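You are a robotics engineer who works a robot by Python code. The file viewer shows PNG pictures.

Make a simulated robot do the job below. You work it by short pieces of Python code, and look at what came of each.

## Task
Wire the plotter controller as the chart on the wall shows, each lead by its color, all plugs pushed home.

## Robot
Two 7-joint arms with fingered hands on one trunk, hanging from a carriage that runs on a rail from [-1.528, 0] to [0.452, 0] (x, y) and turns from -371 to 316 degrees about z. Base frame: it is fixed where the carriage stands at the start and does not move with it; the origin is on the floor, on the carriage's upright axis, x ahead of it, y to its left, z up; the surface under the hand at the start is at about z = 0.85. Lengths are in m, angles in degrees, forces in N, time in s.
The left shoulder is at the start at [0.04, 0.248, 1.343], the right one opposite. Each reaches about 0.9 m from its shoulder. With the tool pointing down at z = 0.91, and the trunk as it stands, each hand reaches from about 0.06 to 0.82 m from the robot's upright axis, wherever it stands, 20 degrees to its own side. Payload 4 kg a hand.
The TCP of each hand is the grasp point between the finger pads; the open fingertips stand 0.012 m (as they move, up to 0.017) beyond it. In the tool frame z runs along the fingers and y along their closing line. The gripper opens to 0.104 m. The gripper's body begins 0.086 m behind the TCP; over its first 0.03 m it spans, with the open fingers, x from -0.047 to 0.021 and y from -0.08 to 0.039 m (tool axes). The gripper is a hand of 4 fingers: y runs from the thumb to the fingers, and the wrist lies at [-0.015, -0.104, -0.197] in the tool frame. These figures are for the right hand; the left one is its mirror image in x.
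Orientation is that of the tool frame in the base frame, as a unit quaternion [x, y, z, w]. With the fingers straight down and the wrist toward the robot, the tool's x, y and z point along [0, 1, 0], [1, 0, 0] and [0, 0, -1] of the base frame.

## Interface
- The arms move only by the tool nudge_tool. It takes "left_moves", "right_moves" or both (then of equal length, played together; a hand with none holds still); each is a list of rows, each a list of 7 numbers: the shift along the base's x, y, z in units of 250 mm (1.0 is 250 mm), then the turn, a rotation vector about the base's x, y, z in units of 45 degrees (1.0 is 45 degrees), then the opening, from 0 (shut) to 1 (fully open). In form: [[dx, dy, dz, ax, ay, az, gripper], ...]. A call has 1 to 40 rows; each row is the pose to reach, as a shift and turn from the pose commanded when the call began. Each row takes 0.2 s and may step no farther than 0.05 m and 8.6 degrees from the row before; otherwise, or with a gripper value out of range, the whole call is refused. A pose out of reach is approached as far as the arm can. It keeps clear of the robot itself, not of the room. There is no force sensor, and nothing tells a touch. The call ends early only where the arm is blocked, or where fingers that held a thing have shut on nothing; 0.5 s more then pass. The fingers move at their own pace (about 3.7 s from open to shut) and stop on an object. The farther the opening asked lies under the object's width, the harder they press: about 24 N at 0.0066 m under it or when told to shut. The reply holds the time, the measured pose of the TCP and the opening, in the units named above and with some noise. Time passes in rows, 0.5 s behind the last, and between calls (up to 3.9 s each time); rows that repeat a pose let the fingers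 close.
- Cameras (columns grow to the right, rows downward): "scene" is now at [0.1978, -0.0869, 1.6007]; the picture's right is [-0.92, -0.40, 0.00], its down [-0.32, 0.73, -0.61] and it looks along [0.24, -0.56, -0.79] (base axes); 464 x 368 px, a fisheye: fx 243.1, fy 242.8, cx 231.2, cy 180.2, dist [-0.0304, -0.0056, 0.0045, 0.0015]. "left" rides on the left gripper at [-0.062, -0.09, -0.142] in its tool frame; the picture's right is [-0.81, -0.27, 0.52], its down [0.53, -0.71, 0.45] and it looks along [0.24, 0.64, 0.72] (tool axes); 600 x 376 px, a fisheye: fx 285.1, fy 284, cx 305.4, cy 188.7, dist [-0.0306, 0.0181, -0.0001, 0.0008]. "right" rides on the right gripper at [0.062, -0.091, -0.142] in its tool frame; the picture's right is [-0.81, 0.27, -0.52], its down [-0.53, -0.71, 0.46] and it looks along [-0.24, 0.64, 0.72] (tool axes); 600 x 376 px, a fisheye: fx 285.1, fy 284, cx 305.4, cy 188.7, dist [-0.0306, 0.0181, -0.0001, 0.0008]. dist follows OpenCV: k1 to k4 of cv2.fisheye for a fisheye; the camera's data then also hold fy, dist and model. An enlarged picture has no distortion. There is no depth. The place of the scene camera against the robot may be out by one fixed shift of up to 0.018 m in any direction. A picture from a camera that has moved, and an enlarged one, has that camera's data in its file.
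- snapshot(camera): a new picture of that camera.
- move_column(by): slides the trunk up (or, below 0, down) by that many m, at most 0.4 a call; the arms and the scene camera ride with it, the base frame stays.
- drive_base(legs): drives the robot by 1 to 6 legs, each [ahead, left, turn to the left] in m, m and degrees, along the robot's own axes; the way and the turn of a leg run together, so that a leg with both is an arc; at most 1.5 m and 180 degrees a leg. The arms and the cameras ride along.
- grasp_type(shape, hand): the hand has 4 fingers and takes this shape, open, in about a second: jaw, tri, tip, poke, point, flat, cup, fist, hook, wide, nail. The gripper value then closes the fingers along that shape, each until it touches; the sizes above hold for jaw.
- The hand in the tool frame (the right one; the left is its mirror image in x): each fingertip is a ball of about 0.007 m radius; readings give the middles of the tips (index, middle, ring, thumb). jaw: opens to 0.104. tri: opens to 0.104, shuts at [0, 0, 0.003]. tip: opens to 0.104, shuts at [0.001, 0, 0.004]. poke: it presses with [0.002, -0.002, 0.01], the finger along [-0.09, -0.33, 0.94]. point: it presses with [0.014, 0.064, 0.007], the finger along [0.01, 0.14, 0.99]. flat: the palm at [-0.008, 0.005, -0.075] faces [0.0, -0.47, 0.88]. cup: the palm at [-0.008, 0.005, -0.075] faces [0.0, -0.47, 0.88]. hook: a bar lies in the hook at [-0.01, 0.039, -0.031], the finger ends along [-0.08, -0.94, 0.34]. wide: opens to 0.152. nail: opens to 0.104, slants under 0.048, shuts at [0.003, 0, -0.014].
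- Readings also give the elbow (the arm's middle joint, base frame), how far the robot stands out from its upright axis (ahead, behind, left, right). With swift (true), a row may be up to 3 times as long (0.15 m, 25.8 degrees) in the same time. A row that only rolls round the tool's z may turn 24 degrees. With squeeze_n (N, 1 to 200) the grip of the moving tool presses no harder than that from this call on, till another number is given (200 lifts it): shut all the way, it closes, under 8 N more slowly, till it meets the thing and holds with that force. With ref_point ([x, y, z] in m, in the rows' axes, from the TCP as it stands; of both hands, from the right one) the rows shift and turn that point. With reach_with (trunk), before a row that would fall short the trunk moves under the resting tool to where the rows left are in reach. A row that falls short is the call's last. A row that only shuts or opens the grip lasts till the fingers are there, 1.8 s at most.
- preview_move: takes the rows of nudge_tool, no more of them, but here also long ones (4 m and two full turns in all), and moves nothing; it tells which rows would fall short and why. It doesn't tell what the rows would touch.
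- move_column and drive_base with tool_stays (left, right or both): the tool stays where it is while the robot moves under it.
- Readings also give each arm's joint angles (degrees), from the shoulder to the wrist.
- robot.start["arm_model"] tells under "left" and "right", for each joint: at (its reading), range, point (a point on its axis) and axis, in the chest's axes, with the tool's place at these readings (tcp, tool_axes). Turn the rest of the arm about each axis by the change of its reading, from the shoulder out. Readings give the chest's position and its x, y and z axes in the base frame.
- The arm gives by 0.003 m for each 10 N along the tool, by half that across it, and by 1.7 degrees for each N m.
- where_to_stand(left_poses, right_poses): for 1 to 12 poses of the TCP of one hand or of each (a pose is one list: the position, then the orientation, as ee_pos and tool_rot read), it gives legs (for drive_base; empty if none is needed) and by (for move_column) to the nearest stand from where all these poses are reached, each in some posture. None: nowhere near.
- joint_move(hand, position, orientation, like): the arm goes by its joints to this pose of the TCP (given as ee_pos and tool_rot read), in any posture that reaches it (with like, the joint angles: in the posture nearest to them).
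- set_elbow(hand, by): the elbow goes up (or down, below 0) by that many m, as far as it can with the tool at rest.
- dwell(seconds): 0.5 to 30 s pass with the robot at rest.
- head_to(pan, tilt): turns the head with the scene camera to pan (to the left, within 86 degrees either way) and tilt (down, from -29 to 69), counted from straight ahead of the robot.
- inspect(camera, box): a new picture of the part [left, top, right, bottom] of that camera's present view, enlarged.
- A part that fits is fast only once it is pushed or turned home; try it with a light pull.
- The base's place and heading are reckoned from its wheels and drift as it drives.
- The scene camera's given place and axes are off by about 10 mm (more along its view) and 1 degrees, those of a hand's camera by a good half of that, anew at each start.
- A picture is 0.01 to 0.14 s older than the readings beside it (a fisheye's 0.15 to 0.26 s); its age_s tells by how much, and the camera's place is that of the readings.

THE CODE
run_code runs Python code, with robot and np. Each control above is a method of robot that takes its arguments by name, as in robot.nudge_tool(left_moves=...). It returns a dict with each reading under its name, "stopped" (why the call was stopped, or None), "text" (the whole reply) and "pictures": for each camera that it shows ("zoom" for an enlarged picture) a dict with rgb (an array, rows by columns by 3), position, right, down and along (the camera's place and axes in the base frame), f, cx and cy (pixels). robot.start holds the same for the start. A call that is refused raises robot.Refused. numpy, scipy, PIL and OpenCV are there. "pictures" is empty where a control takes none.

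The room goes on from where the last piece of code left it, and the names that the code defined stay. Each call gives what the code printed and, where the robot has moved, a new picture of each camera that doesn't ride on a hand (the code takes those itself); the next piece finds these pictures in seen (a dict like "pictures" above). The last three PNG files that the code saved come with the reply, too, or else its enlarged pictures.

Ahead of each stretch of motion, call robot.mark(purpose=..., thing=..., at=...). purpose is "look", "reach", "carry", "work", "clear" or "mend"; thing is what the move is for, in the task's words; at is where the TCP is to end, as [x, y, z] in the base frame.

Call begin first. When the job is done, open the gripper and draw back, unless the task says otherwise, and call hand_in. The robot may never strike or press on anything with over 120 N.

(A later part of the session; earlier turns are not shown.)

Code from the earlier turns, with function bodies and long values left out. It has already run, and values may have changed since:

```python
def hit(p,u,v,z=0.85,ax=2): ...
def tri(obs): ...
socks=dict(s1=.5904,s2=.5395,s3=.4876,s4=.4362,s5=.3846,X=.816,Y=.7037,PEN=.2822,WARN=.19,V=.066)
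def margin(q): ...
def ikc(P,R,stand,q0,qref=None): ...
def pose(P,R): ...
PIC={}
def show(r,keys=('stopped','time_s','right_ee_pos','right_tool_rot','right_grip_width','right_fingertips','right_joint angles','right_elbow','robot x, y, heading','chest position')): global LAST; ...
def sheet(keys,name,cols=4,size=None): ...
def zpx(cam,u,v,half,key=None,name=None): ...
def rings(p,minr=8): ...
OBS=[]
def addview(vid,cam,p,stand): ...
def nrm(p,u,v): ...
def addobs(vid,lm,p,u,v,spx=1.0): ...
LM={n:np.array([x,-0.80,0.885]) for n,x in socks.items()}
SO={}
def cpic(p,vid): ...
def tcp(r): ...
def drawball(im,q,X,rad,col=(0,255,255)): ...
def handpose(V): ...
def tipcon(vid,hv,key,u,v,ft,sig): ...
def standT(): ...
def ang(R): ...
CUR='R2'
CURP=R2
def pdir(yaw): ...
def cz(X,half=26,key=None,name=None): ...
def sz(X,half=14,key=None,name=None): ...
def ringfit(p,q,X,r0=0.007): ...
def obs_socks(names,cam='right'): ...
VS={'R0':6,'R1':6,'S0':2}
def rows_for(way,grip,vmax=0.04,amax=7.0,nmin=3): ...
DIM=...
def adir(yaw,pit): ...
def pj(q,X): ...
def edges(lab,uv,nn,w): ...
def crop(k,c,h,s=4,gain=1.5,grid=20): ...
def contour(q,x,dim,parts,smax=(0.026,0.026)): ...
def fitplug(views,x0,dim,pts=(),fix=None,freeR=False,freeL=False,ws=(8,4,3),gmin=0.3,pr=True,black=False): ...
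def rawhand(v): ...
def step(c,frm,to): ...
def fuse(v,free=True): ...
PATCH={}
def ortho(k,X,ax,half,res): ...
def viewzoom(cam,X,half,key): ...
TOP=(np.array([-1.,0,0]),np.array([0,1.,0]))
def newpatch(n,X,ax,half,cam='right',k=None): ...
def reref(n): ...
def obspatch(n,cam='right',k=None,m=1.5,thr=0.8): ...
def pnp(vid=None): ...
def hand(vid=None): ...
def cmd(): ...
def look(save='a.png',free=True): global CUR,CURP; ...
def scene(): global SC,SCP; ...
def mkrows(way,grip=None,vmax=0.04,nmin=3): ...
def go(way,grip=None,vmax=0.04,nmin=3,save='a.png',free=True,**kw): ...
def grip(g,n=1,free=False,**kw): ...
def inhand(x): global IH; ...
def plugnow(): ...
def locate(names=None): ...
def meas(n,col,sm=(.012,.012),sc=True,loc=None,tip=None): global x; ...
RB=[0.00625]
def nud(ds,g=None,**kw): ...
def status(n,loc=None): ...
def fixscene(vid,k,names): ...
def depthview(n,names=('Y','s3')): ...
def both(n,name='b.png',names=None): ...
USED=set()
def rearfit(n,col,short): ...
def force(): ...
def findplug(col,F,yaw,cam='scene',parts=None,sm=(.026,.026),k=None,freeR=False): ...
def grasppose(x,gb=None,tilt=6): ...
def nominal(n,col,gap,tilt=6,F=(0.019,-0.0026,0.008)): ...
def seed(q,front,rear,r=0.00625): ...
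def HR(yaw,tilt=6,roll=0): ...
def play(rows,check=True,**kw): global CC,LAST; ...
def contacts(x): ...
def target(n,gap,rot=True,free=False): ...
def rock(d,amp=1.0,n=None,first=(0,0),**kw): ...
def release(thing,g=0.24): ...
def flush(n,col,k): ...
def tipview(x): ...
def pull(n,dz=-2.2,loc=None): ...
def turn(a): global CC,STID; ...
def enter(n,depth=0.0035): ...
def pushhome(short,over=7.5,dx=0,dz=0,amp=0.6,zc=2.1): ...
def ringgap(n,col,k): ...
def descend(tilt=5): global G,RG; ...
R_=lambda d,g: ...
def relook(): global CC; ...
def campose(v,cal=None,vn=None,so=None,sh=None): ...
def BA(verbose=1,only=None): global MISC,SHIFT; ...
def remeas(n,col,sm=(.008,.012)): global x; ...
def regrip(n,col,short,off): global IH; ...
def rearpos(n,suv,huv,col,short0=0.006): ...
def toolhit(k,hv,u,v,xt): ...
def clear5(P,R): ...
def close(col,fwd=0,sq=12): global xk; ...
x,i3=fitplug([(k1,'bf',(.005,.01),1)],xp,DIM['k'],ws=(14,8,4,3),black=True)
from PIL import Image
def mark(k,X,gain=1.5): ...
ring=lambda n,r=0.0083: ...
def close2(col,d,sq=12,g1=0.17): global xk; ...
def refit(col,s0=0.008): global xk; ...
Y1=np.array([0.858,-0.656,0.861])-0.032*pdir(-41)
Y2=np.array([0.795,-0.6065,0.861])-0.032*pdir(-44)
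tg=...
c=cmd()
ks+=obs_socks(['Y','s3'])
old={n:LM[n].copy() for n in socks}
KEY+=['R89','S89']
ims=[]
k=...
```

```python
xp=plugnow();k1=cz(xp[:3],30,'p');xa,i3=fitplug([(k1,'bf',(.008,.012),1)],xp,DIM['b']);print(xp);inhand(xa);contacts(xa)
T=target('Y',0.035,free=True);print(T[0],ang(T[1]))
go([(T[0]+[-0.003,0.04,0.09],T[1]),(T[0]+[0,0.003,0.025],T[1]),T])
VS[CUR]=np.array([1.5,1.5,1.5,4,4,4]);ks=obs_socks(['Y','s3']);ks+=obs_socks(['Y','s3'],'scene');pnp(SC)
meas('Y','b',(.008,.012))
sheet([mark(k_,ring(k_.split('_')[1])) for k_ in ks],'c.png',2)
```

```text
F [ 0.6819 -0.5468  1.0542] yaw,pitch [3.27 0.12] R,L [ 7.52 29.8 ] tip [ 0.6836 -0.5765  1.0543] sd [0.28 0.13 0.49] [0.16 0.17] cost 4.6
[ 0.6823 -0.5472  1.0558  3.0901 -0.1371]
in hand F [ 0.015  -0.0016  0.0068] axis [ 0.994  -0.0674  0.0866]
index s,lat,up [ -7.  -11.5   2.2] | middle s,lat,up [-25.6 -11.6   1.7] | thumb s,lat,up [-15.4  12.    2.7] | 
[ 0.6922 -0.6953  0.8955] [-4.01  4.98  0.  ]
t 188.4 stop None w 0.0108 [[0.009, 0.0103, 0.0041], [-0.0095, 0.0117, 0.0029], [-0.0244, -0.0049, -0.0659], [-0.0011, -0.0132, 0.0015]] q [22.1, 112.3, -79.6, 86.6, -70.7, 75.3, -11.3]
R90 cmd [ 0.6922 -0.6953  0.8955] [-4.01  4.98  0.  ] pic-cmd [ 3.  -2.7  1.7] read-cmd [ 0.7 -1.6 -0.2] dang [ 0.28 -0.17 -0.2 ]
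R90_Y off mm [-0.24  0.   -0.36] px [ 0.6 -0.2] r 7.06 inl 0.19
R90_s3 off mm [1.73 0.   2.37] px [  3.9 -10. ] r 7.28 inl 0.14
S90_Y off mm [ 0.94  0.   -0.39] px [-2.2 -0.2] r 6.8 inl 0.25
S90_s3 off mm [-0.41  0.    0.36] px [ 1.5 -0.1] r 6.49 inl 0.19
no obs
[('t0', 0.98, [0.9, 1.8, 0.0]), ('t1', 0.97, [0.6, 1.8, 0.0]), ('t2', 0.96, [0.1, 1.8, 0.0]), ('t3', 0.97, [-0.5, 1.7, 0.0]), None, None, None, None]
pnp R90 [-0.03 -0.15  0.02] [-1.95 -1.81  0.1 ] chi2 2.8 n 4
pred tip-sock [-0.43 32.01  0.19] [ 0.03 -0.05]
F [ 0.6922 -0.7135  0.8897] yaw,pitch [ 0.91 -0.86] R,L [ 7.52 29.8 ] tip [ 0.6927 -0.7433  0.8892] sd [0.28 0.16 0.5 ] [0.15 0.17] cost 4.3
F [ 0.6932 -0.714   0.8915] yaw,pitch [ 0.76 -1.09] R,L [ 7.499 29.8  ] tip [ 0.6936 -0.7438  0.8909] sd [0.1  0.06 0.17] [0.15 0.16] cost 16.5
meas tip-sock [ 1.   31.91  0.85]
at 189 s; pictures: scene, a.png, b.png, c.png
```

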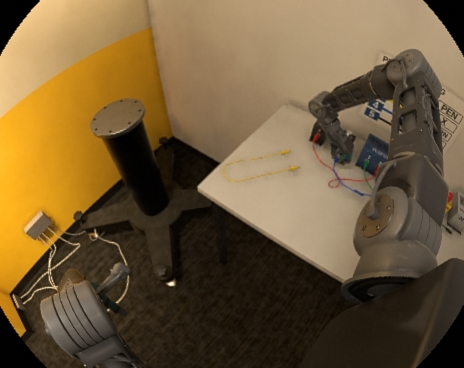

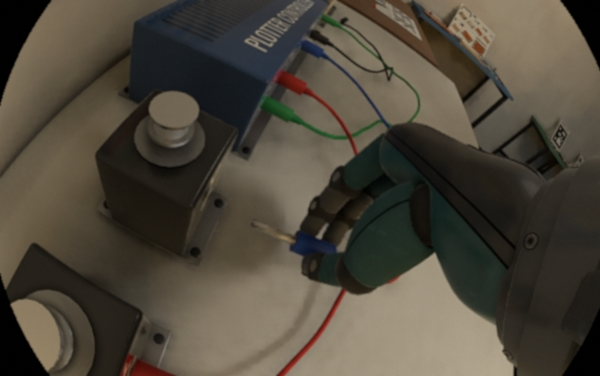

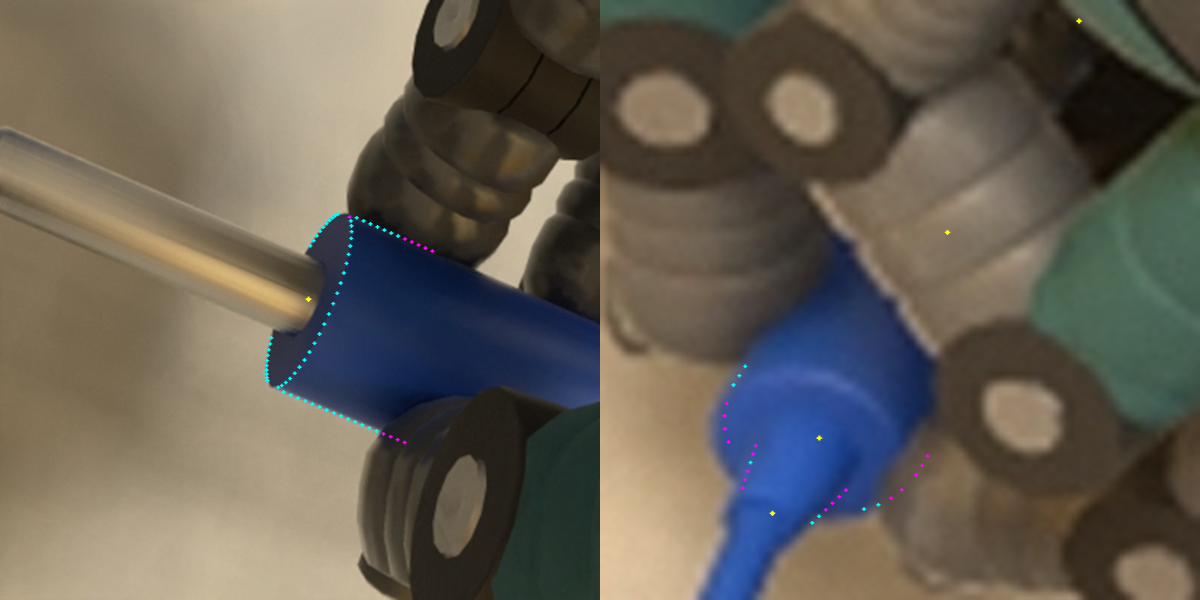

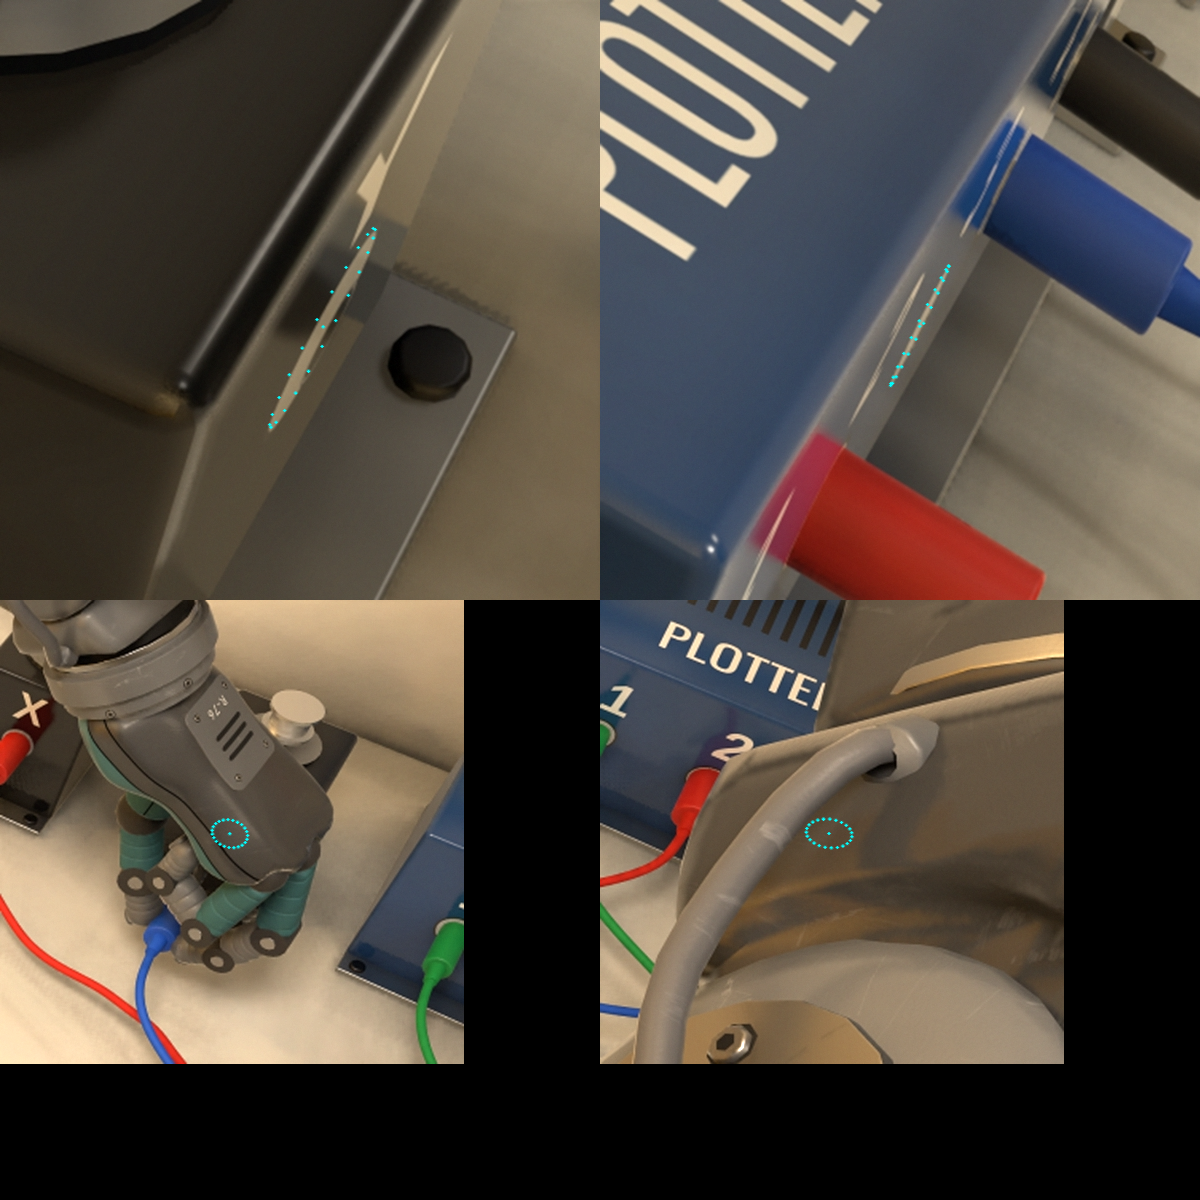

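```python
addobs('R90','Y','R90_Y',322.5,329.5,1.0);pnp()
print([obspatch(n,'scene') for n in('t0','t1','t2')]);VS[SC]=1;pnp(SC)
meas('Y','b',(.008,.012),loc=[])
print(PATCH['t0']['half'],LM['t0'])
q=cpic(CURP,CUR);q9=cpic(PIC['R89'],'R89')
print(tri([(q,173,109),(q9,44,160)]),tri([(q,237,133),(q9,77,166)]),tri([(cpic(PIC['R90_Y'],'R90'),431,360),(cpic(PIC['R89_Y'],'R89'),582,294)]))
```

```text
pnp R90 [-0.04 -0.12  0.  ] [-2.26 -1.91 -0.21] chi2 2.9 n 5
[('t0', 0.97, [1.7, 0.8, 0.0]), ('t1', 0.96, [1.6, 0.7, 0.0]), ('t2', 0.27)]
pnp S90 [-0.02  0.05 -0.07] [-0.09 -0.01  0.03] chi2 0.6 n 2
pred tip-sock [-0.82 31.89 -0.08] [ 0.01 -0.04]
F [ 0.6919 -0.7136  0.8895] yaw,pitch [ 0.9  -0.88] R,L [ 7.52 29.8 ] tip [ 0.6923 -0.7434  0.889 ] sd [0.27 0.15 0.48] [0.15 0.17] cost 3.7
F [ 0.6923 -0.7138  0.8902] yaw,pitch [ 0.96 -1.01] R,L [ 7.508 29.8  ] tip [ 0.6928 -0.7436  0.8897] sd [0.09 0.05 0.16] [0.13 0.16] cost 10.9
meas tip-sock [ 0.19 32.09 -0.38]
0.014 [ 0.5767 -0.799   0.9354]
(array([ 0.6919, -0.8061,  0.9492]), [0.0004, 0.0004]) (array([ 0.668 , -0.7764,  0.9307]), [0.0009, 0.0009]) (array([ 0.6709, -0.7689,  0.8549]), [0.0002, 0.0002])
at 189 s; pictures: b.png
```

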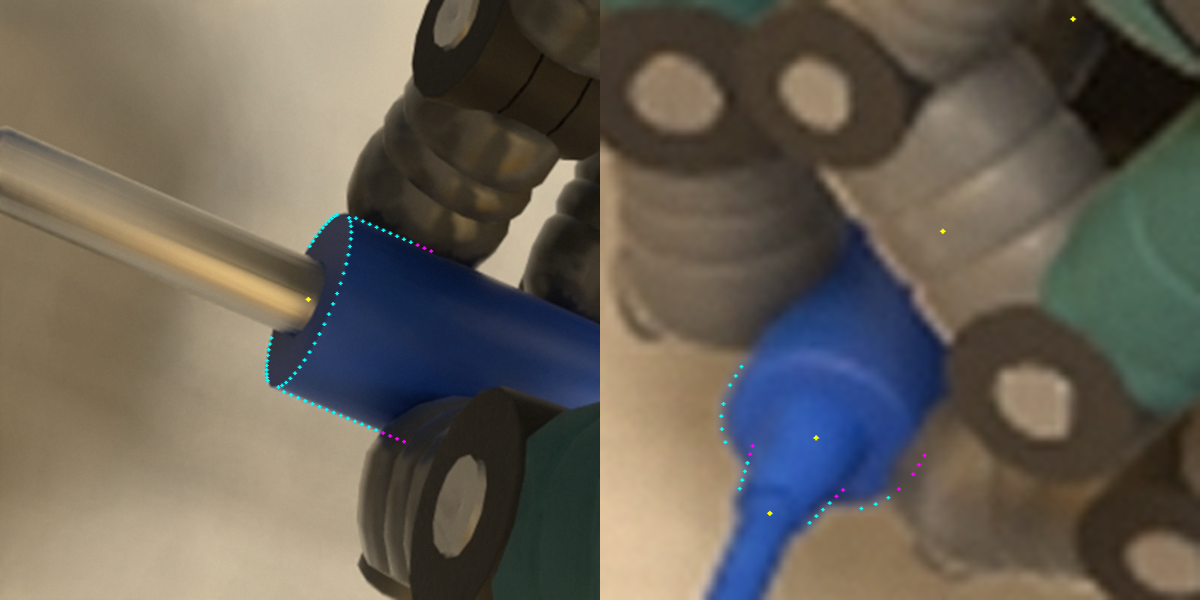

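```python
print([obspatch(n) for n in('t0','t1','t2','t3')]);pnp();print([ (k_,PIC[k_].get('age_s')) for k_ in('R90','R90_t0','R90_p')])
remeas('Y','b');print('tip-sock',((x[:3]+adir(*x[3:5])*x[6]-LM['Y'])*1000).round(2));contacts(x)
try:
    newpatch('vY',hit(cpic(PIC['R90_Y'],'R90'),431,360,0.8545),TOP,0.007)
except Exception as e: print(e)
robot.mark(purpose='work',thing='push blue plug into socket Y',at=target('Y',-0.0298)[0].tolist())
enter('Y',0.008);VS[CUR]=np.array([1.5,1.5,1.5,4,4,4]);locate(['t0','t1','t2','t3'])
print([obspatch(n,'scene') for n in('t0','t1')]);status('Y',[]);force()
```

```text
[('t0', 0.99, [0.0, -0.0, -0.0]), ('t1', 0.98, [0.0, 0.0, 0.0]), ('t2', 0.98, [-0.1, 0.0, 0.0]), ('t3', 0.97, [-0.1, -0.0, 0.0])]
pnp R90 [-0.05 -0.13  0.01] [-2.28 -1.89 -0.18] chi2 3.1 n 5
[('R90', 0.168), ('R90_t0', 0.166), ('R90_p', 0.166)]
in hand F [ 0.0148 -0.0021  0.0066] axis [ 0.9911 -0.0837  0.1036]
F [ 0.6919 -0.7136  0.8895] yaw,pitch [ 0.91 -0.88] R,L [ 7.52 29.8 ] tip [ 0.6923 -0.7434  0.889 ] sd [0.27 0.15 0.49] [0.15 0.17] cost 4.2
F [ 0.6923 -0.7139  0.8903] yaw,pitch [ 0.98 -1.03] R,L [ 7.508 29.8  ] tip [ 0.6928 -0.7436  0.8897] sd [0.09 0.05 0.16] [0.14 0.16] cost 10.5
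in hand F [ 0.0148 -0.002   0.0068] axis [ 0.9912 -0.0836  0.1029]
tip-sock [ 0.07 32.16 -0.57]
index s,lat,up [ -7.  -11.8   2. ] | middle s,lat,up [-25.6 -11.6   1.3] | thumb s,lat,up [-15.3  12.5   3.7] | 
t 190.6 stop None w 0.0108 [[0.009, 0.0103, 0.0041], [-0.0095, 0.0117, 0.0029], [-0.0244, -0.0049, -0.0659], [-0.0011, -0.0132, 0.0015]] q [21.4, 108.9, -79.9, 77.3, -69.8, 76.5, -15.6]
R91 cmd [ 0.693  -0.7353  0.8953] [-5.1   5.95 -0.07] pic-cmd [ 2.8 -1.3 -0.6] read-cmd [ 0.2 -0.3 -0.2] dang [ 0.11  0.19 -0.11]
[('t0', 0.99, [3.8, -0.8, -0.0]), ('t1', 0.98, [3.9, -0.9, -0.0]), ('t2', 0.97, [4.1, -1.0, -0.0]), ('t3', 0.97, [4.3, -1.1, -0.0])]
pnp R91 [ 0.01 -0.05 -0.12] [-2.18  0.4   1.08] chi2 2.3 n 4
[('t0', 0.97, [1.8, 0.8, 0.0]), ('t1', 0.96, [1.7, 0.7, 0.0])]
pred tip-sock [ 0.47 -5.09  0.79] [-0.3   0.22] hand-cmd [-0.4 -0.2  0.6]
pnp S91 [-0.02  0.05 -0.07] [-0.1  -0.01  0.03] chi2 0.7 n 2
gauge N (x,y) 0 0
at 191 s; pictures: scene, b.png
```

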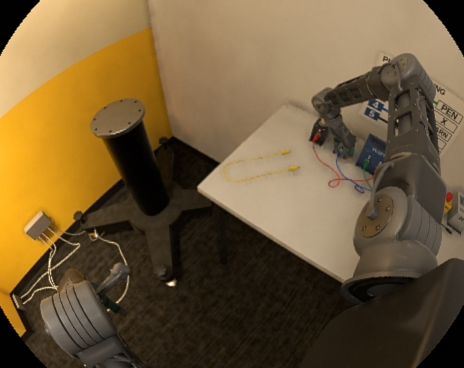

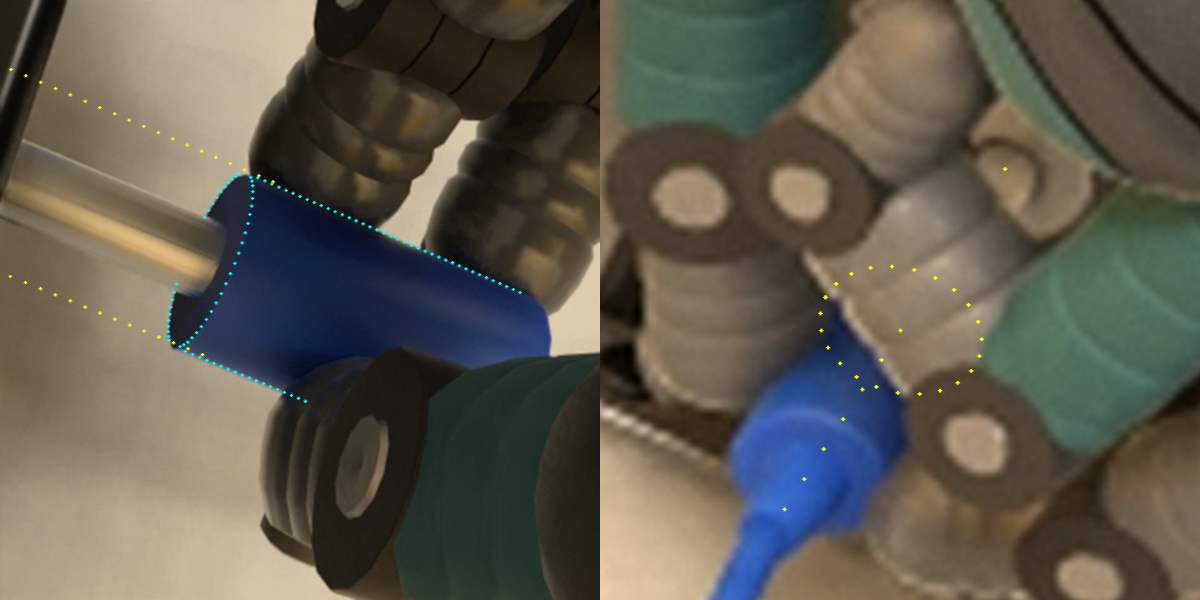

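```python
Q,_=standT()
play([R_((-0.1,-4,-0.2),0.0),R_((-0.2,-9,-0.4),0.0),R_((-0.2,-14,-0.4),0.0),R_((-0.2,-18,-0.4),0.0),R_((-0.2,-18,-0.4),0.18)],False);look(None,False)
def st(n,loc=None,sl=('t0','t1')):
    VS[CUR]=np.array([1.5,1.5,1.5,4,4,4]);locate(loc);print([obspatch(m,'scene') for m in sl]);status(n,[]);force()
st('Y',['t0','t1','t2','t3'])
```

```text
t 192.5 stop None w 0.0196 [[0.0096, 0.0164, 0.0042], [-0.0089, 0.0164, 0.0042], [-0.0255, -0.0067, -0.0602], [-0.0011, -0.0173, 0.0018]] q [21.3, 107.2, -80.3, 72.4, -69.2, 77.1, -18.8]
R92 cmd [ 0.6928 -0.7533  0.8949] [-5.1   5.95 -0.07] pic-cmd [ 2.3 -1.3  0.1] read-cmd [ 0.2 -1.5 -0. ] dang [ 0.11  0.23 -0.08]
[('t0', 0.99, [3.6, 1.3, 0.0]), ('t1', 0.97, [3.7, 1.3, 0.0]), ('t2', 0.97, [3.8, 1.2, 0.0]), ('t3', 0.98, [3.9, 1.0, 0.0])]
pnp R92 [-0.03 -0.05 -0.13] [-2.54 -1.85  0.81] chi2 3.6 n 4
[('t0', 0.97, [1.8, 1.0, 0.0]), ('t1', 0.8)]
pred tip-sock [ -0.35 -26.04   0.62] [-0.32  0.28] hand-cmd [-1.1 -3.1  0.8]
pnp S92 [-0.03  0.06 -0.08] [-0.1  -0.01  0.03] chi2 0.8 n 1
gauge N (x,y) 0 0
at 193 s; pictures: scene, b.png
```

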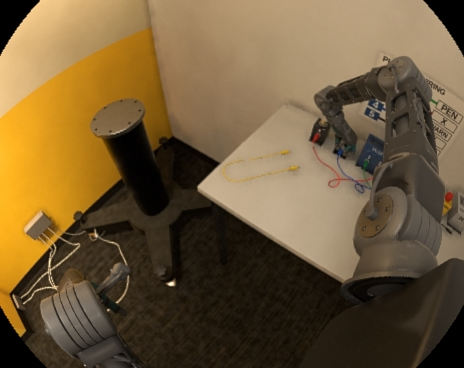

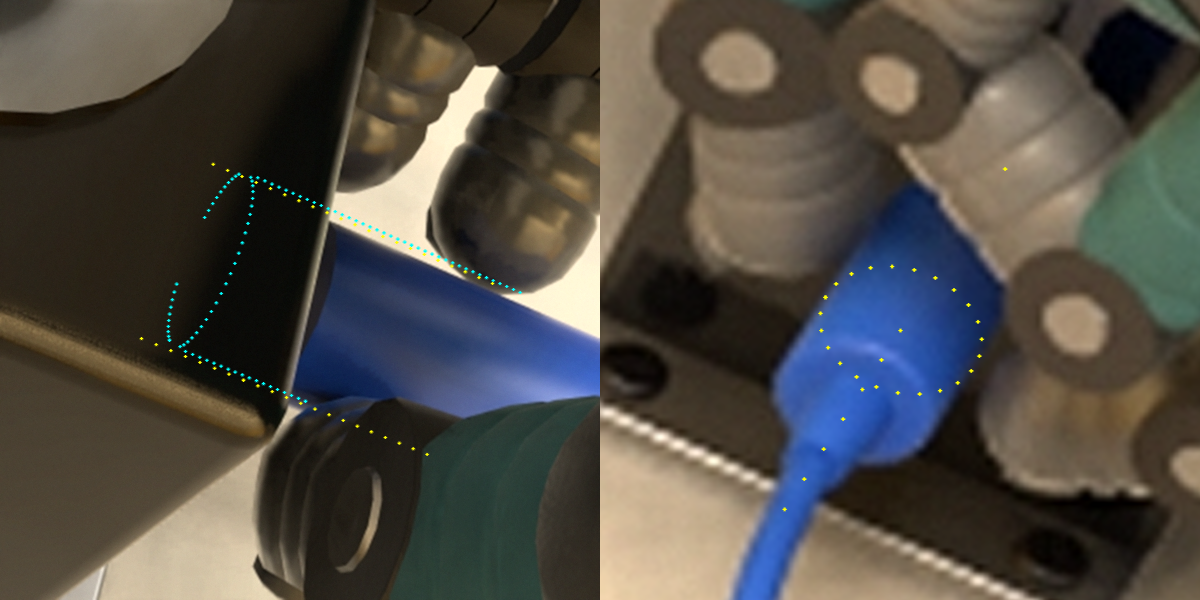

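```python
k1=cz(LM['Y']+[0,0.02,0],30,'p');xa,i3=fitplug([(k1,'ba',(.024,.002),1)],np.r_[LM['Y']+[0,0.0118,0],0,0],DIM['b'],fix=lambda x:[(x[0]-LM['Y'][0])/5e-4,(x[2]-LM['Y'][2])/3e-4,x[4]/1.5]);sh=xa[1]-LM['Y'][1];print(sh)
assert 0.009<sh<0.015
regrip('Y','b',sh-0.0005,[-0.0008,-0.0028,0.0005]);print([obspatch(m,'scene') for m in('t0','t1')]);status('Y',[]);force()
```

```text
F [ 0.6932 -0.7638  0.8899] yaw,pitch [-0.29  0.06] R,L [ 7.518 29.8  ] tip [ 0.693  -0.7936  0.8899] sd [0.17 0.14 0.27] [0.43 0.77] cost 4.4
0.011905437923516393
t 195.1 stop None w 0.0075 [[0.0094, 0.0103, 0.0037], [-0.011, 0.0107, 0.0046], [-0.0249, -0.0072, -0.0612], [0.0004, -0.0116, 0.0031]] q [23.3, 108.4, -81.4, 76.5, -71.6, 76.2, -17.2]
R93 cmd [ 0.6924 -0.742   0.8926] [-3.  6. -0.] pic-cmd [3.7 0.3 0.6] read-cmd [ 2.2 -0.9 -0.1] dang [ 0.07  0.17 -0.08]
[('t0', 0.99, [2.2, 1.6, 0.0]), ('t1', 0.97, [1.9, 1.5, 0.0]), ('t2', 0.97, [1.6, 1.5, 0.0]), ('t3', 0.97, [1.3, 1.3, 0.0]), ('t4', 0.98, [1.0, 1.2, 0.0]), ('t5', 0.98, [0.8, 1.2, 0.0]), None, None, ('vY', 0.33)]
pnp R93 [-0.19 -0.18 -0.14] [-1.66 -1.76  1.05] chi2 9.6 n 6
index s,lat,up [-10.8  -9.1   0.7] | middle s,lat,up [-31.   -8.4  -2.4] | thumb s,lat,up [-18.6  13.2   0.4] | 
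[('t0', 0.97, [1.7, 0.7, 0.0]), ('t1', 0.96, [1.7, 0.6, 0.0])]
pred tip-sock [  0.   -18.39   0.  ] [-0.  0.] hand-cmd [ 1.9 -2.3  0.9]
pnp S93 [-0.02  0.05 -0.07] [-0.09 -0.01  0.02] chi2 0.7 n 2
gauge N (x,y) 5 0
at 195 s; pictures: scene, b.png
```

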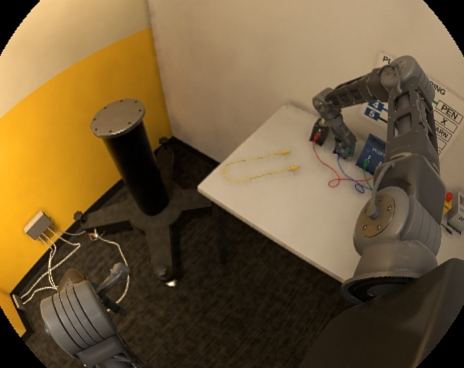

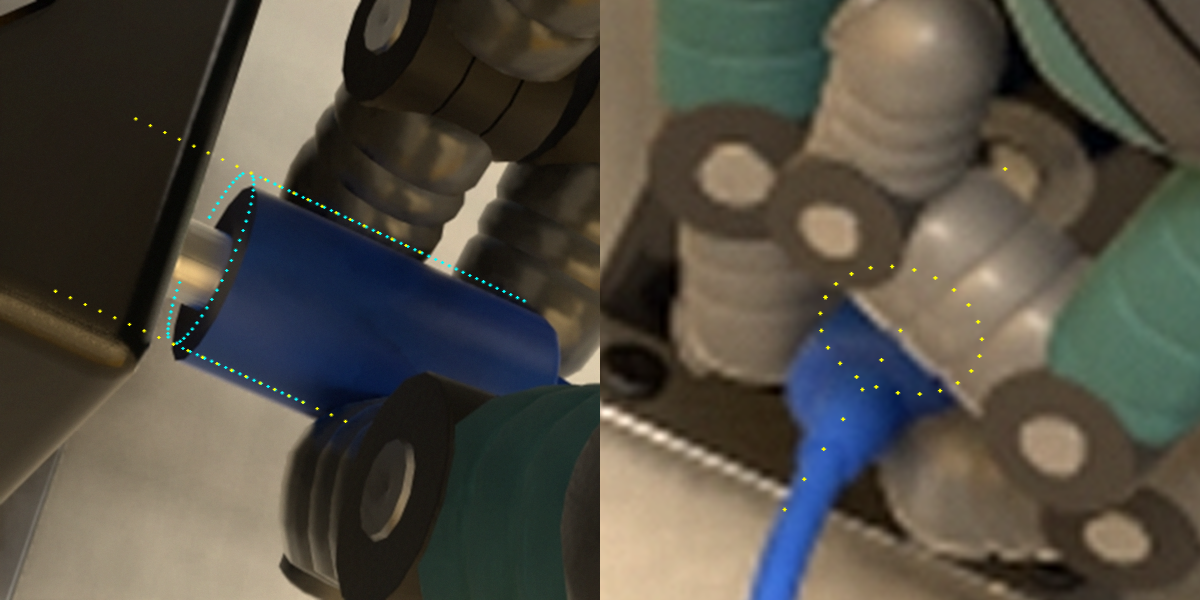

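```python
PATCH.pop('vY',None);OBS[:]=[o for o in OBS if o[1]!='vY'];LM.pop('vY',None)
pushhome(11.8,over=7.0,dx=0.5,dz=0.2);st('Y',['t0','t1','t2','t3'])
```

```text
t 197.6 stop None w 0.0071 [[0.0084, 0.0108, 0.0042], [-0.0076, 0.0117, 0.0037], [-0.0253, -0.0038, -0.0653], [-0.0009, -0.012, 0.0029]] q [23.2, 106.9, -81.5, 72.1, -70.8, 76.9, -20.7]
R94 cmd [ 0.6929 -0.7608  0.8949] [-3.  6. -0.] pic-cmd [ 2.8  3.8 -2.5] read-cmd [ 1.9  4.8 -2.8] dang [ 0.37 -0.33 -0.06]
[('t0', 0.99, [2.7, -0.5, -0.0]), ('t1', 0.97, [2.6, -0.6, -0.0]), ('t2', 0.97, [2.5, -0.8, -0.0]), ('t3', 0.97, [2.3, -0.9, -0.0])]
pnp R94 [-0.   -0.09 -0.18] [-2.49 -0.12  0.57] chi2 3.2 n 4
[('t0', 0.97, [2.0, 0.2, 0.0]), ('t1', 0.84, [2.1, 0.3, 0.0])]
pred tip-sock [ -0.88 -30.43  -1.39] [ 0.25 -0.68] hand-cmd [ 0.3  4.4 -2.2]
pnp S94 [-0.01  0.07 -0.09] [-0.11  0.01  0.01] chi2 1.0 n 2
gauge N (x,y) 0 27
at 198 s; pictures: scene, b.png
```

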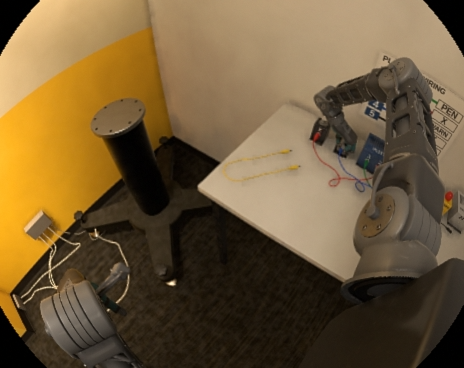

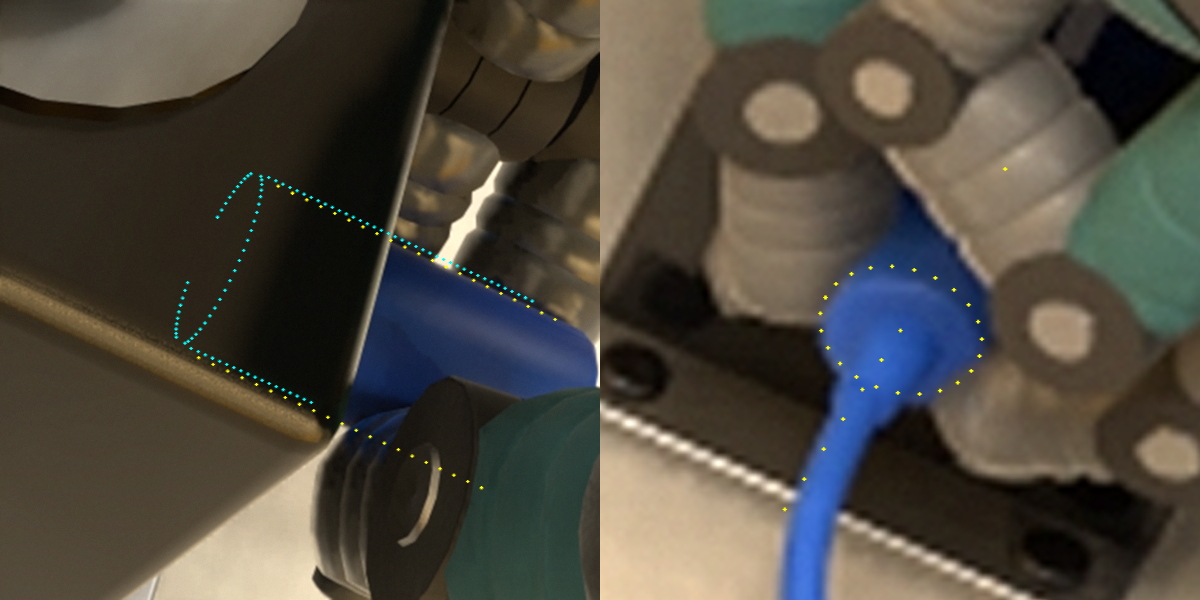

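```python
rock((0,-3,0.7),amp=0.6,n=3,first=(0,0.3));st('Y',['t0','t1','t2','t3'])
```

```text
t 198.6 stop None w 0.007 [[0.0071, 0.0111, 0.0036], [-0.0074, 0.0118, 0.0037], [-0.0253, -0.0038, -0.0653], [-0.0009, -0.012, 0.0029]] q [23.2, 106.7, -81.5, 71.5, -70.6, 77.0, -21.3]
R95 cmd [ 0.6929 -0.7638  0.8959] [-3.  6. -0.] pic-cmd [ 3.6  6.1 -3.6] read-cmd [ 2.4  7.2 -4.4] dang [ 0.42 -0.55 -0.23]
[('t0', 0.98, [4.5, 1.8, 0.0]), ('t1', 0.97, [4.8, 1.7, 0.0]), ('t2', 0.97, [5.3, 1.6, 0.0]), ('t3', 0.96, [5.9, 1.4, 0.0])]
pnp R95 [-0.03  0.02 -0.15] [-2.07 -2.51  1.17] chi2 4.2 n 4
[('t0', 0.97, [1.7, 1.3, 0.0]), ('t1', 0.77)]
pred tip-sock [ -0.03 -33.59  -1.13] [ 0.35 -0.86] hand-cmd [ 1.   4.3 -2.8]
pnp S95 [-0.04  0.05 -0.07] [-0.09 -0.02  0.04] chi2 0.7 n 1
gauge N (x,y) -2 36
at 199 s; pictures: scene, b.png
```

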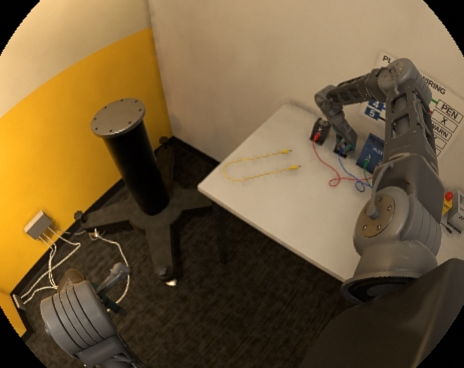

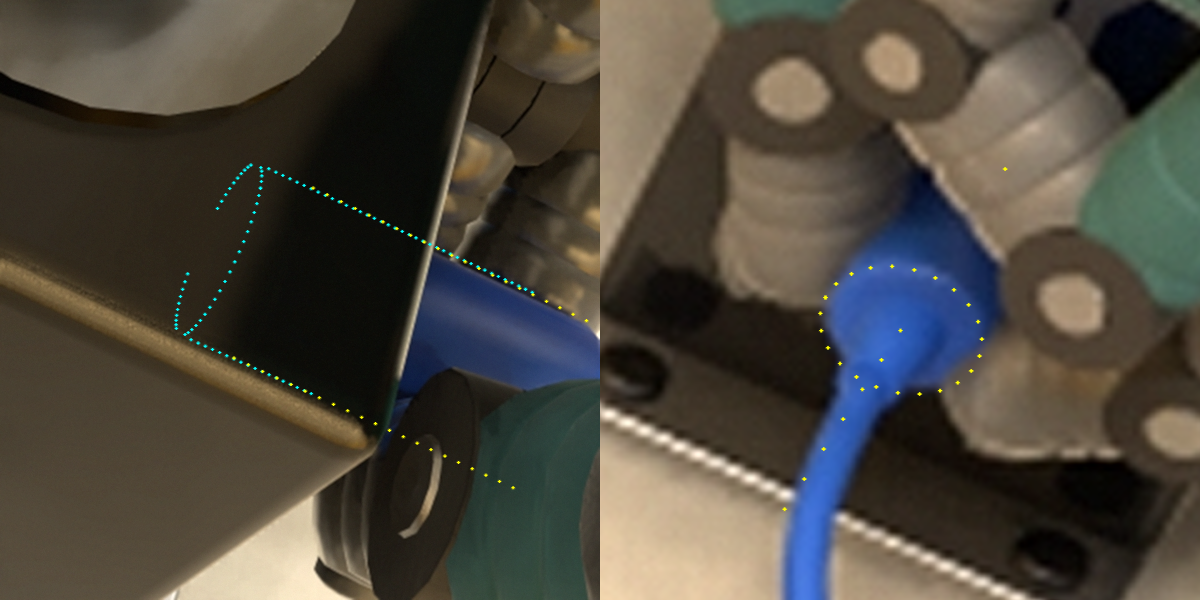

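```python
robot.mark(purpose='work',thing='light pull on blue plug in socket Y',at=(cmd()[0]+[0,0.0095,-0.003]).tolist())
nud([(0,4.2,-1.5),(0,7.8,-2.8),(0,9.6,-3.3)]);st('Y',['t0','t1','t2','t3'])
k=sz(np.array([0.80,-0.60,0.86]),45,'w');Image.fromarray(PIC[k]['rgb']).resize((928,928),Image.LANCZOS).save('a.png')
xy1,i1=findplug('y',LM['y1t']-0.015*pdir(-41),-41,freeR=True);xy2,i2=findplug('y',LM['y2t']-0.015*pdir(-44),-44,freeR=True);sheet([i1,i2],'c.png',2)
```

```text
t 199.5 stop None w 0.0067 [[0.0076, 0.0116, 0.0047], [-0.0045, 0.0109, 0.0035], [-0.0253, -0.0038, -0.0653], [0.0009, -0.0122, 0.0033]] q [22.9, 107.4, -81.4, 73.5, -71.2, 76.1, -19.7]
R96 cmd [ 0.6929 -0.7542  0.8926] [-3.  6. -0.] pic-cmd [ 3.7 -0.7  0. ] read-cmd [ 1.3 -0.8 -0.6] dang [ 0.5   0.17 -0.32]
[('t0', 0.98, [2.9, 2.0, 0.0]), ('t1', 0.97, [2.9, 1.9, 0.0]), ('t2', 0.97, [2.9, 1.8, 0.0]), ('t3', 0.97, [2.9, 1.6, 0.0])]
pnp R96 [-0.04 -0.06 -0.18] [-2.4  -2.63  0.57] chi2 4.9 n 4
[('t0', 0.97, [1.7, 0.6, 0.0]), ('t1', 0.9, [1.7, 0.5, 0.0])]
pred tip-sock [ -0.58 -31.54  -0.85] [ 0.41 -0.14] hand-cmd [ 0.4 -3.2  0.2]
pnp S96 [-0.02  0.05 -0.07] [-0.09 -0.    0.02] chi2 0.7 n 2
gauge N (x,y) 2 3
F [ 0.8659 -0.6476  0.8561] yaw,pitch [-38.18  -0.  ] R,L [ 6.05 16.  ] tip [ 0.8561 -0.6601  0.8561] sd [0.12 0.14 0.05] [0.43 0.05] cost 2.1
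F [ 0.8029 -0.5978  0.8561] yaw,pitch [-38.25  -0.  ] R,L [ 6.023 16.   ] tip [ 0.793  -0.6104  0.8561] sd [0.11 0.13 0.05] [0.38 0.05] cost 2.0
at 199 s; pictures: scene, b.png, a.png, c.png
```

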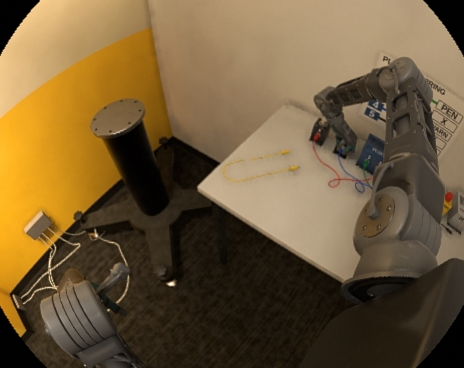

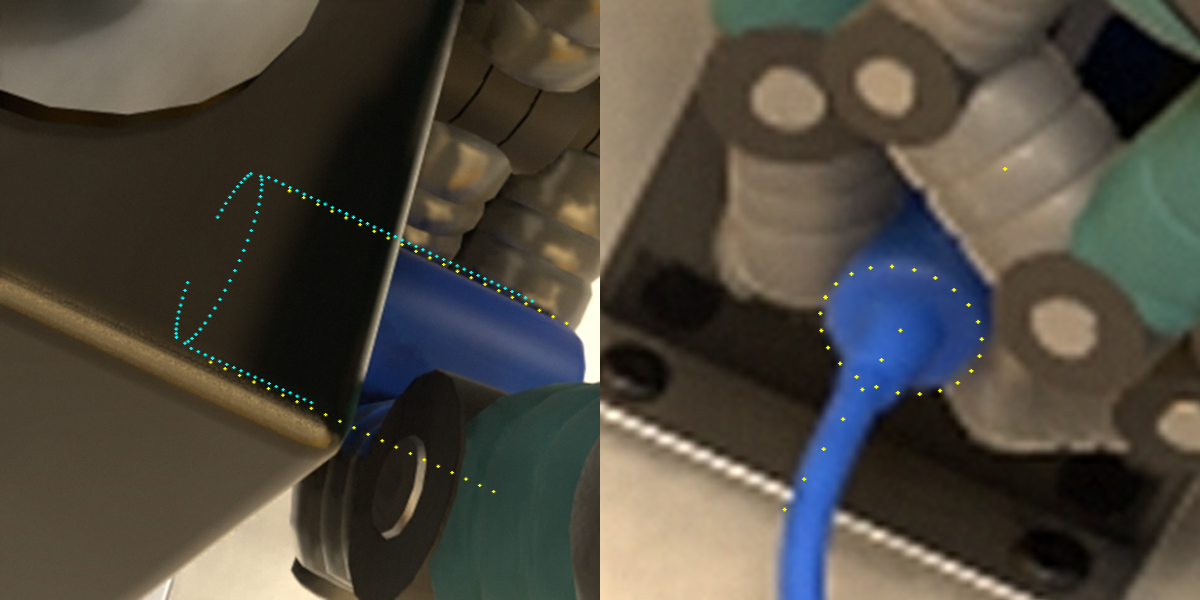

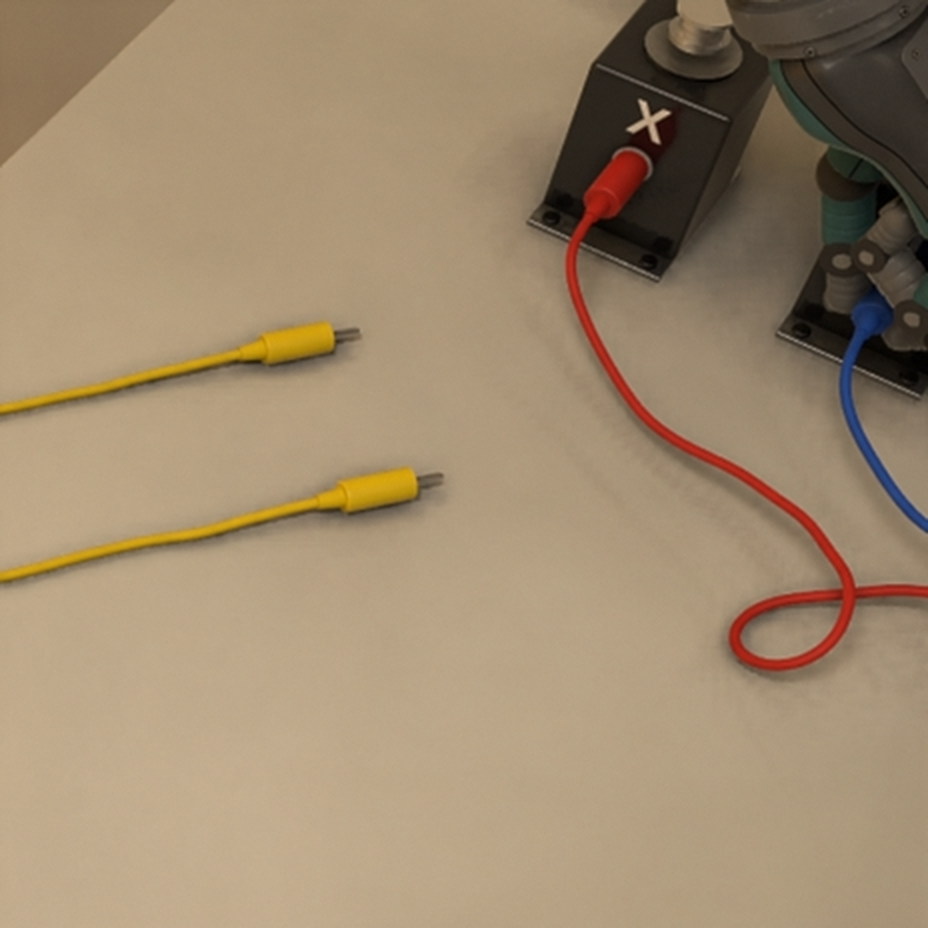

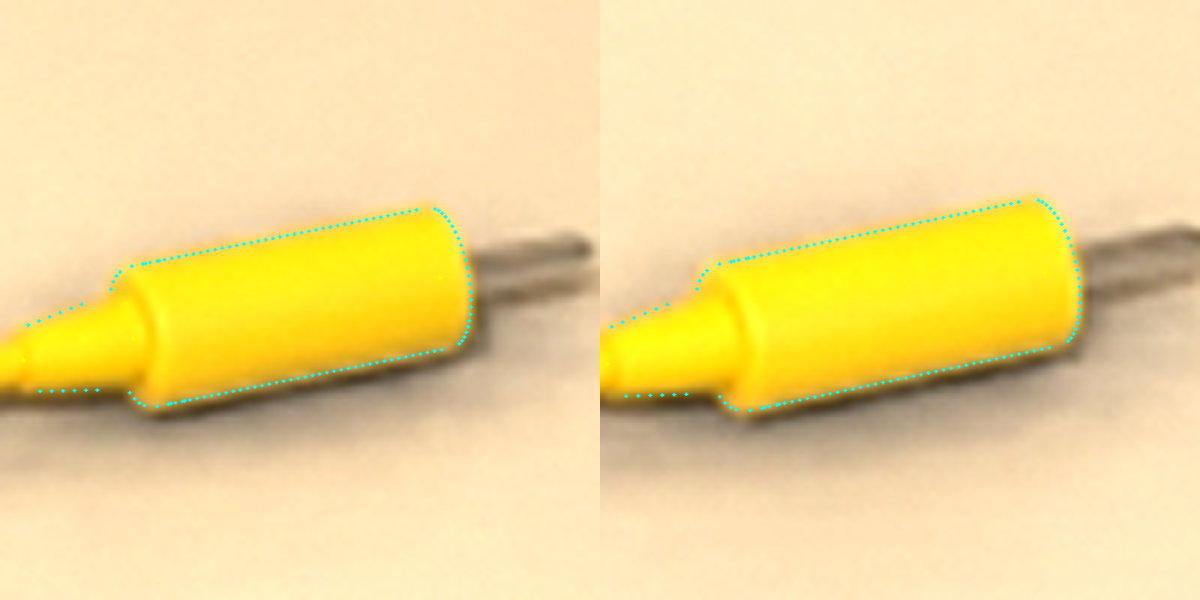

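```python
nud([(0,2.2,-0.3)]);st('Y',['t0','t1','t2','t3'])
```

```text
t 199.7 stop None w 0.0065 [[0.0076, 0.0116, 0.0047], [-0.0045, 0.0109, 0.0035], [-0.0253, -0.0038, -0.0653], [0.0009, -0.0122, 0.0033]] q [22.9, 107.4, -81.5, 73.5, -71.2, 76.1, -19.6]
R97 cmd [ 0.6929 -0.752   0.8923] [-3.  6. -0.] pic-cmd [ 3.7 -2.9  0.2] read-cmd [ 1.3 -2.9 -0.4] dang [ 0.52  0.18 -0.32]
[('t0', 0.98, [3.2, 1.6, 0.0]), ('t1', 0.97, [3.1, 1.5, 0.0]), ('t2', 0.98, [3.0, 1.4, 0.0]), ('t3', 0.97, [2.9, 1.3, 0.0])]
pnp R97 [-0.03 -0.09 -0.14] [-2.77 -2.04  0.65] chi2 4.3 n 4
[('t0', 0.97, [1.9, 0.8, 0.0]), ('t1', 0.93, [1.9, 0.7, 0.0])]
pred tip-sock [ -0.85 -30.9   -0.9 ] [ 0.46 -0.14] hand-cmd [ 0.1 -4.8  0.4]
pnp S97 [-0.02  0.06 -0.08] [-0.1  -0.01  0.03] chi2 0.8 n 2
gauge N (x,y) 3 2
at 200 s; pictures: scene, b.png
```

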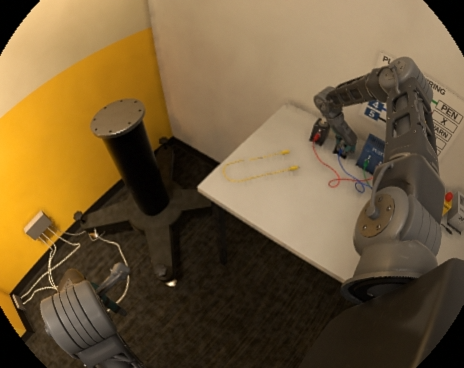

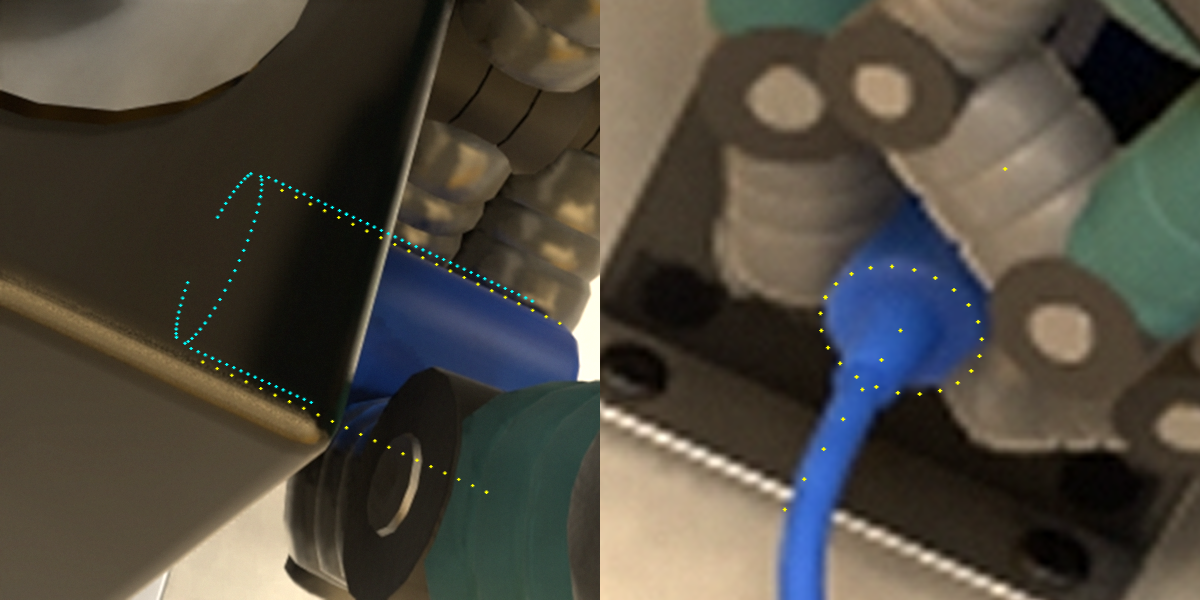

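```python
status('Y',[]);Image.open('b.png').save('c.png');USED.add('Y')
DIM['y']=[0.00625,0.00175,0.01365];RB[0]=0.00625
xk=xy1.copy();G,RG=grasppose(xk,gb=0.018,tilt=5)
c=release('blue plug in socket Y',0.21)
robot.mark(purpose='reach',thing='yellow lead, first plug',at=G.tolist())
go([(c[0]+[0.001,0.008,0.024],c[1]),(np.array([0.72,-0.705,0.96]),HR(-10,5)),(np.array([0.84,-0.645,0.945]),HR(-35,5)),(G+[-0.002,0,0.045],RG),(G+[0,0,0.02],RG)],grip=0.21,save=None)
VS[CUR]=np.array([1.5,1.5,1.5,4,4,4]);locate()
xk,im=findplug('y',xk[:3],xk[3],'right',parts='bf',sm=(.02,.02),freeR=True);contacts(xk);print('hand-cmd',((hand()[0]-cmd()[0])*1000).round(1))
ims=[im,CURP['rgb']]
for n,col in(('Y','b'),('X','r')):
    try:
        k=cz(LM[n]+[0,0.01,0],22,'F'+n);ims.append(flush(n,col,k));ringgap(n,col,k)
    except Exception as e: print(n,e)
sheet(ims,'b.png',2)
```

```text
pred tip-sock [ -0.85 -30.9   -0.9 ] [ 0.46 -0.14] hand-cmd [ 0.1 -4.8  0.4]
pnp S97 [-0.02  0.06 -0.08] [-0.1  -0.01  0.03] chi2 0.8 n 2
t 201.1 stop None w 0.0236 [[0.0085, 0.0173, 0.0035], [-0.0088, 0.0179, 0.0044], [-0.0254, -0.0068, -0.0562], [-0.0001, -0.0192, 0.0035]] q [22.9, 107.5, -81.4, 73.9, -71.2, 76.1, -19.3]
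t 204.0 stop None w 0.0236 [[0.0085, 0.0173, 0.0035], [-0.0092, 0.019, 0.0032], [-0.0246, -0.0071, -0.0549], [-0.0001, -0.0192, 0.0035]] q [29.5, 77.8, -45.5, 46.5, -80.5, 108.2, 19.1]
R98 cmd [ 0.8763 -0.6328  0.8813] [-40.18   5.    -0.  ] pic-cmd [ 1.8 -0.9  1.5] read-cmd [ 0.4 -1.   1.6] dang [ 0.31  0.14 -0.02]
[None, None, None, None, None, None, None, None]
no obs
F [ 0.8652 -0.6467  0.8564] yaw,pitch [-38.59  -0.  ] R,L [ 6.323 13.65 ] tip [ 0.8567 -0.6573  0.8564] sd [0.05 0.06 0.02] [0.2  0.05] cost 6.5
index s,lat,up [ -9.4 -16.8  23. ] | middle s,lat,up [-27.1 -18.1  21.7] | thumb s,lat,up [-17.   19.9  22.3] | 
hand-cmd [ 0.5 -0.5  0.8]
Y front-face mm [-0.27 -0.22  0.5 ] [ 0.8 -0.1]
Y ring r 8.45 gap mm 0.02 inl 0.36
X front-face mm [0.14 0.53 0.11] [-1.5 -1.8]
X ring r 9.02 gap mm 0.13 inl 0.34
at 204 s; pictures: scene, c.png, b.png
```

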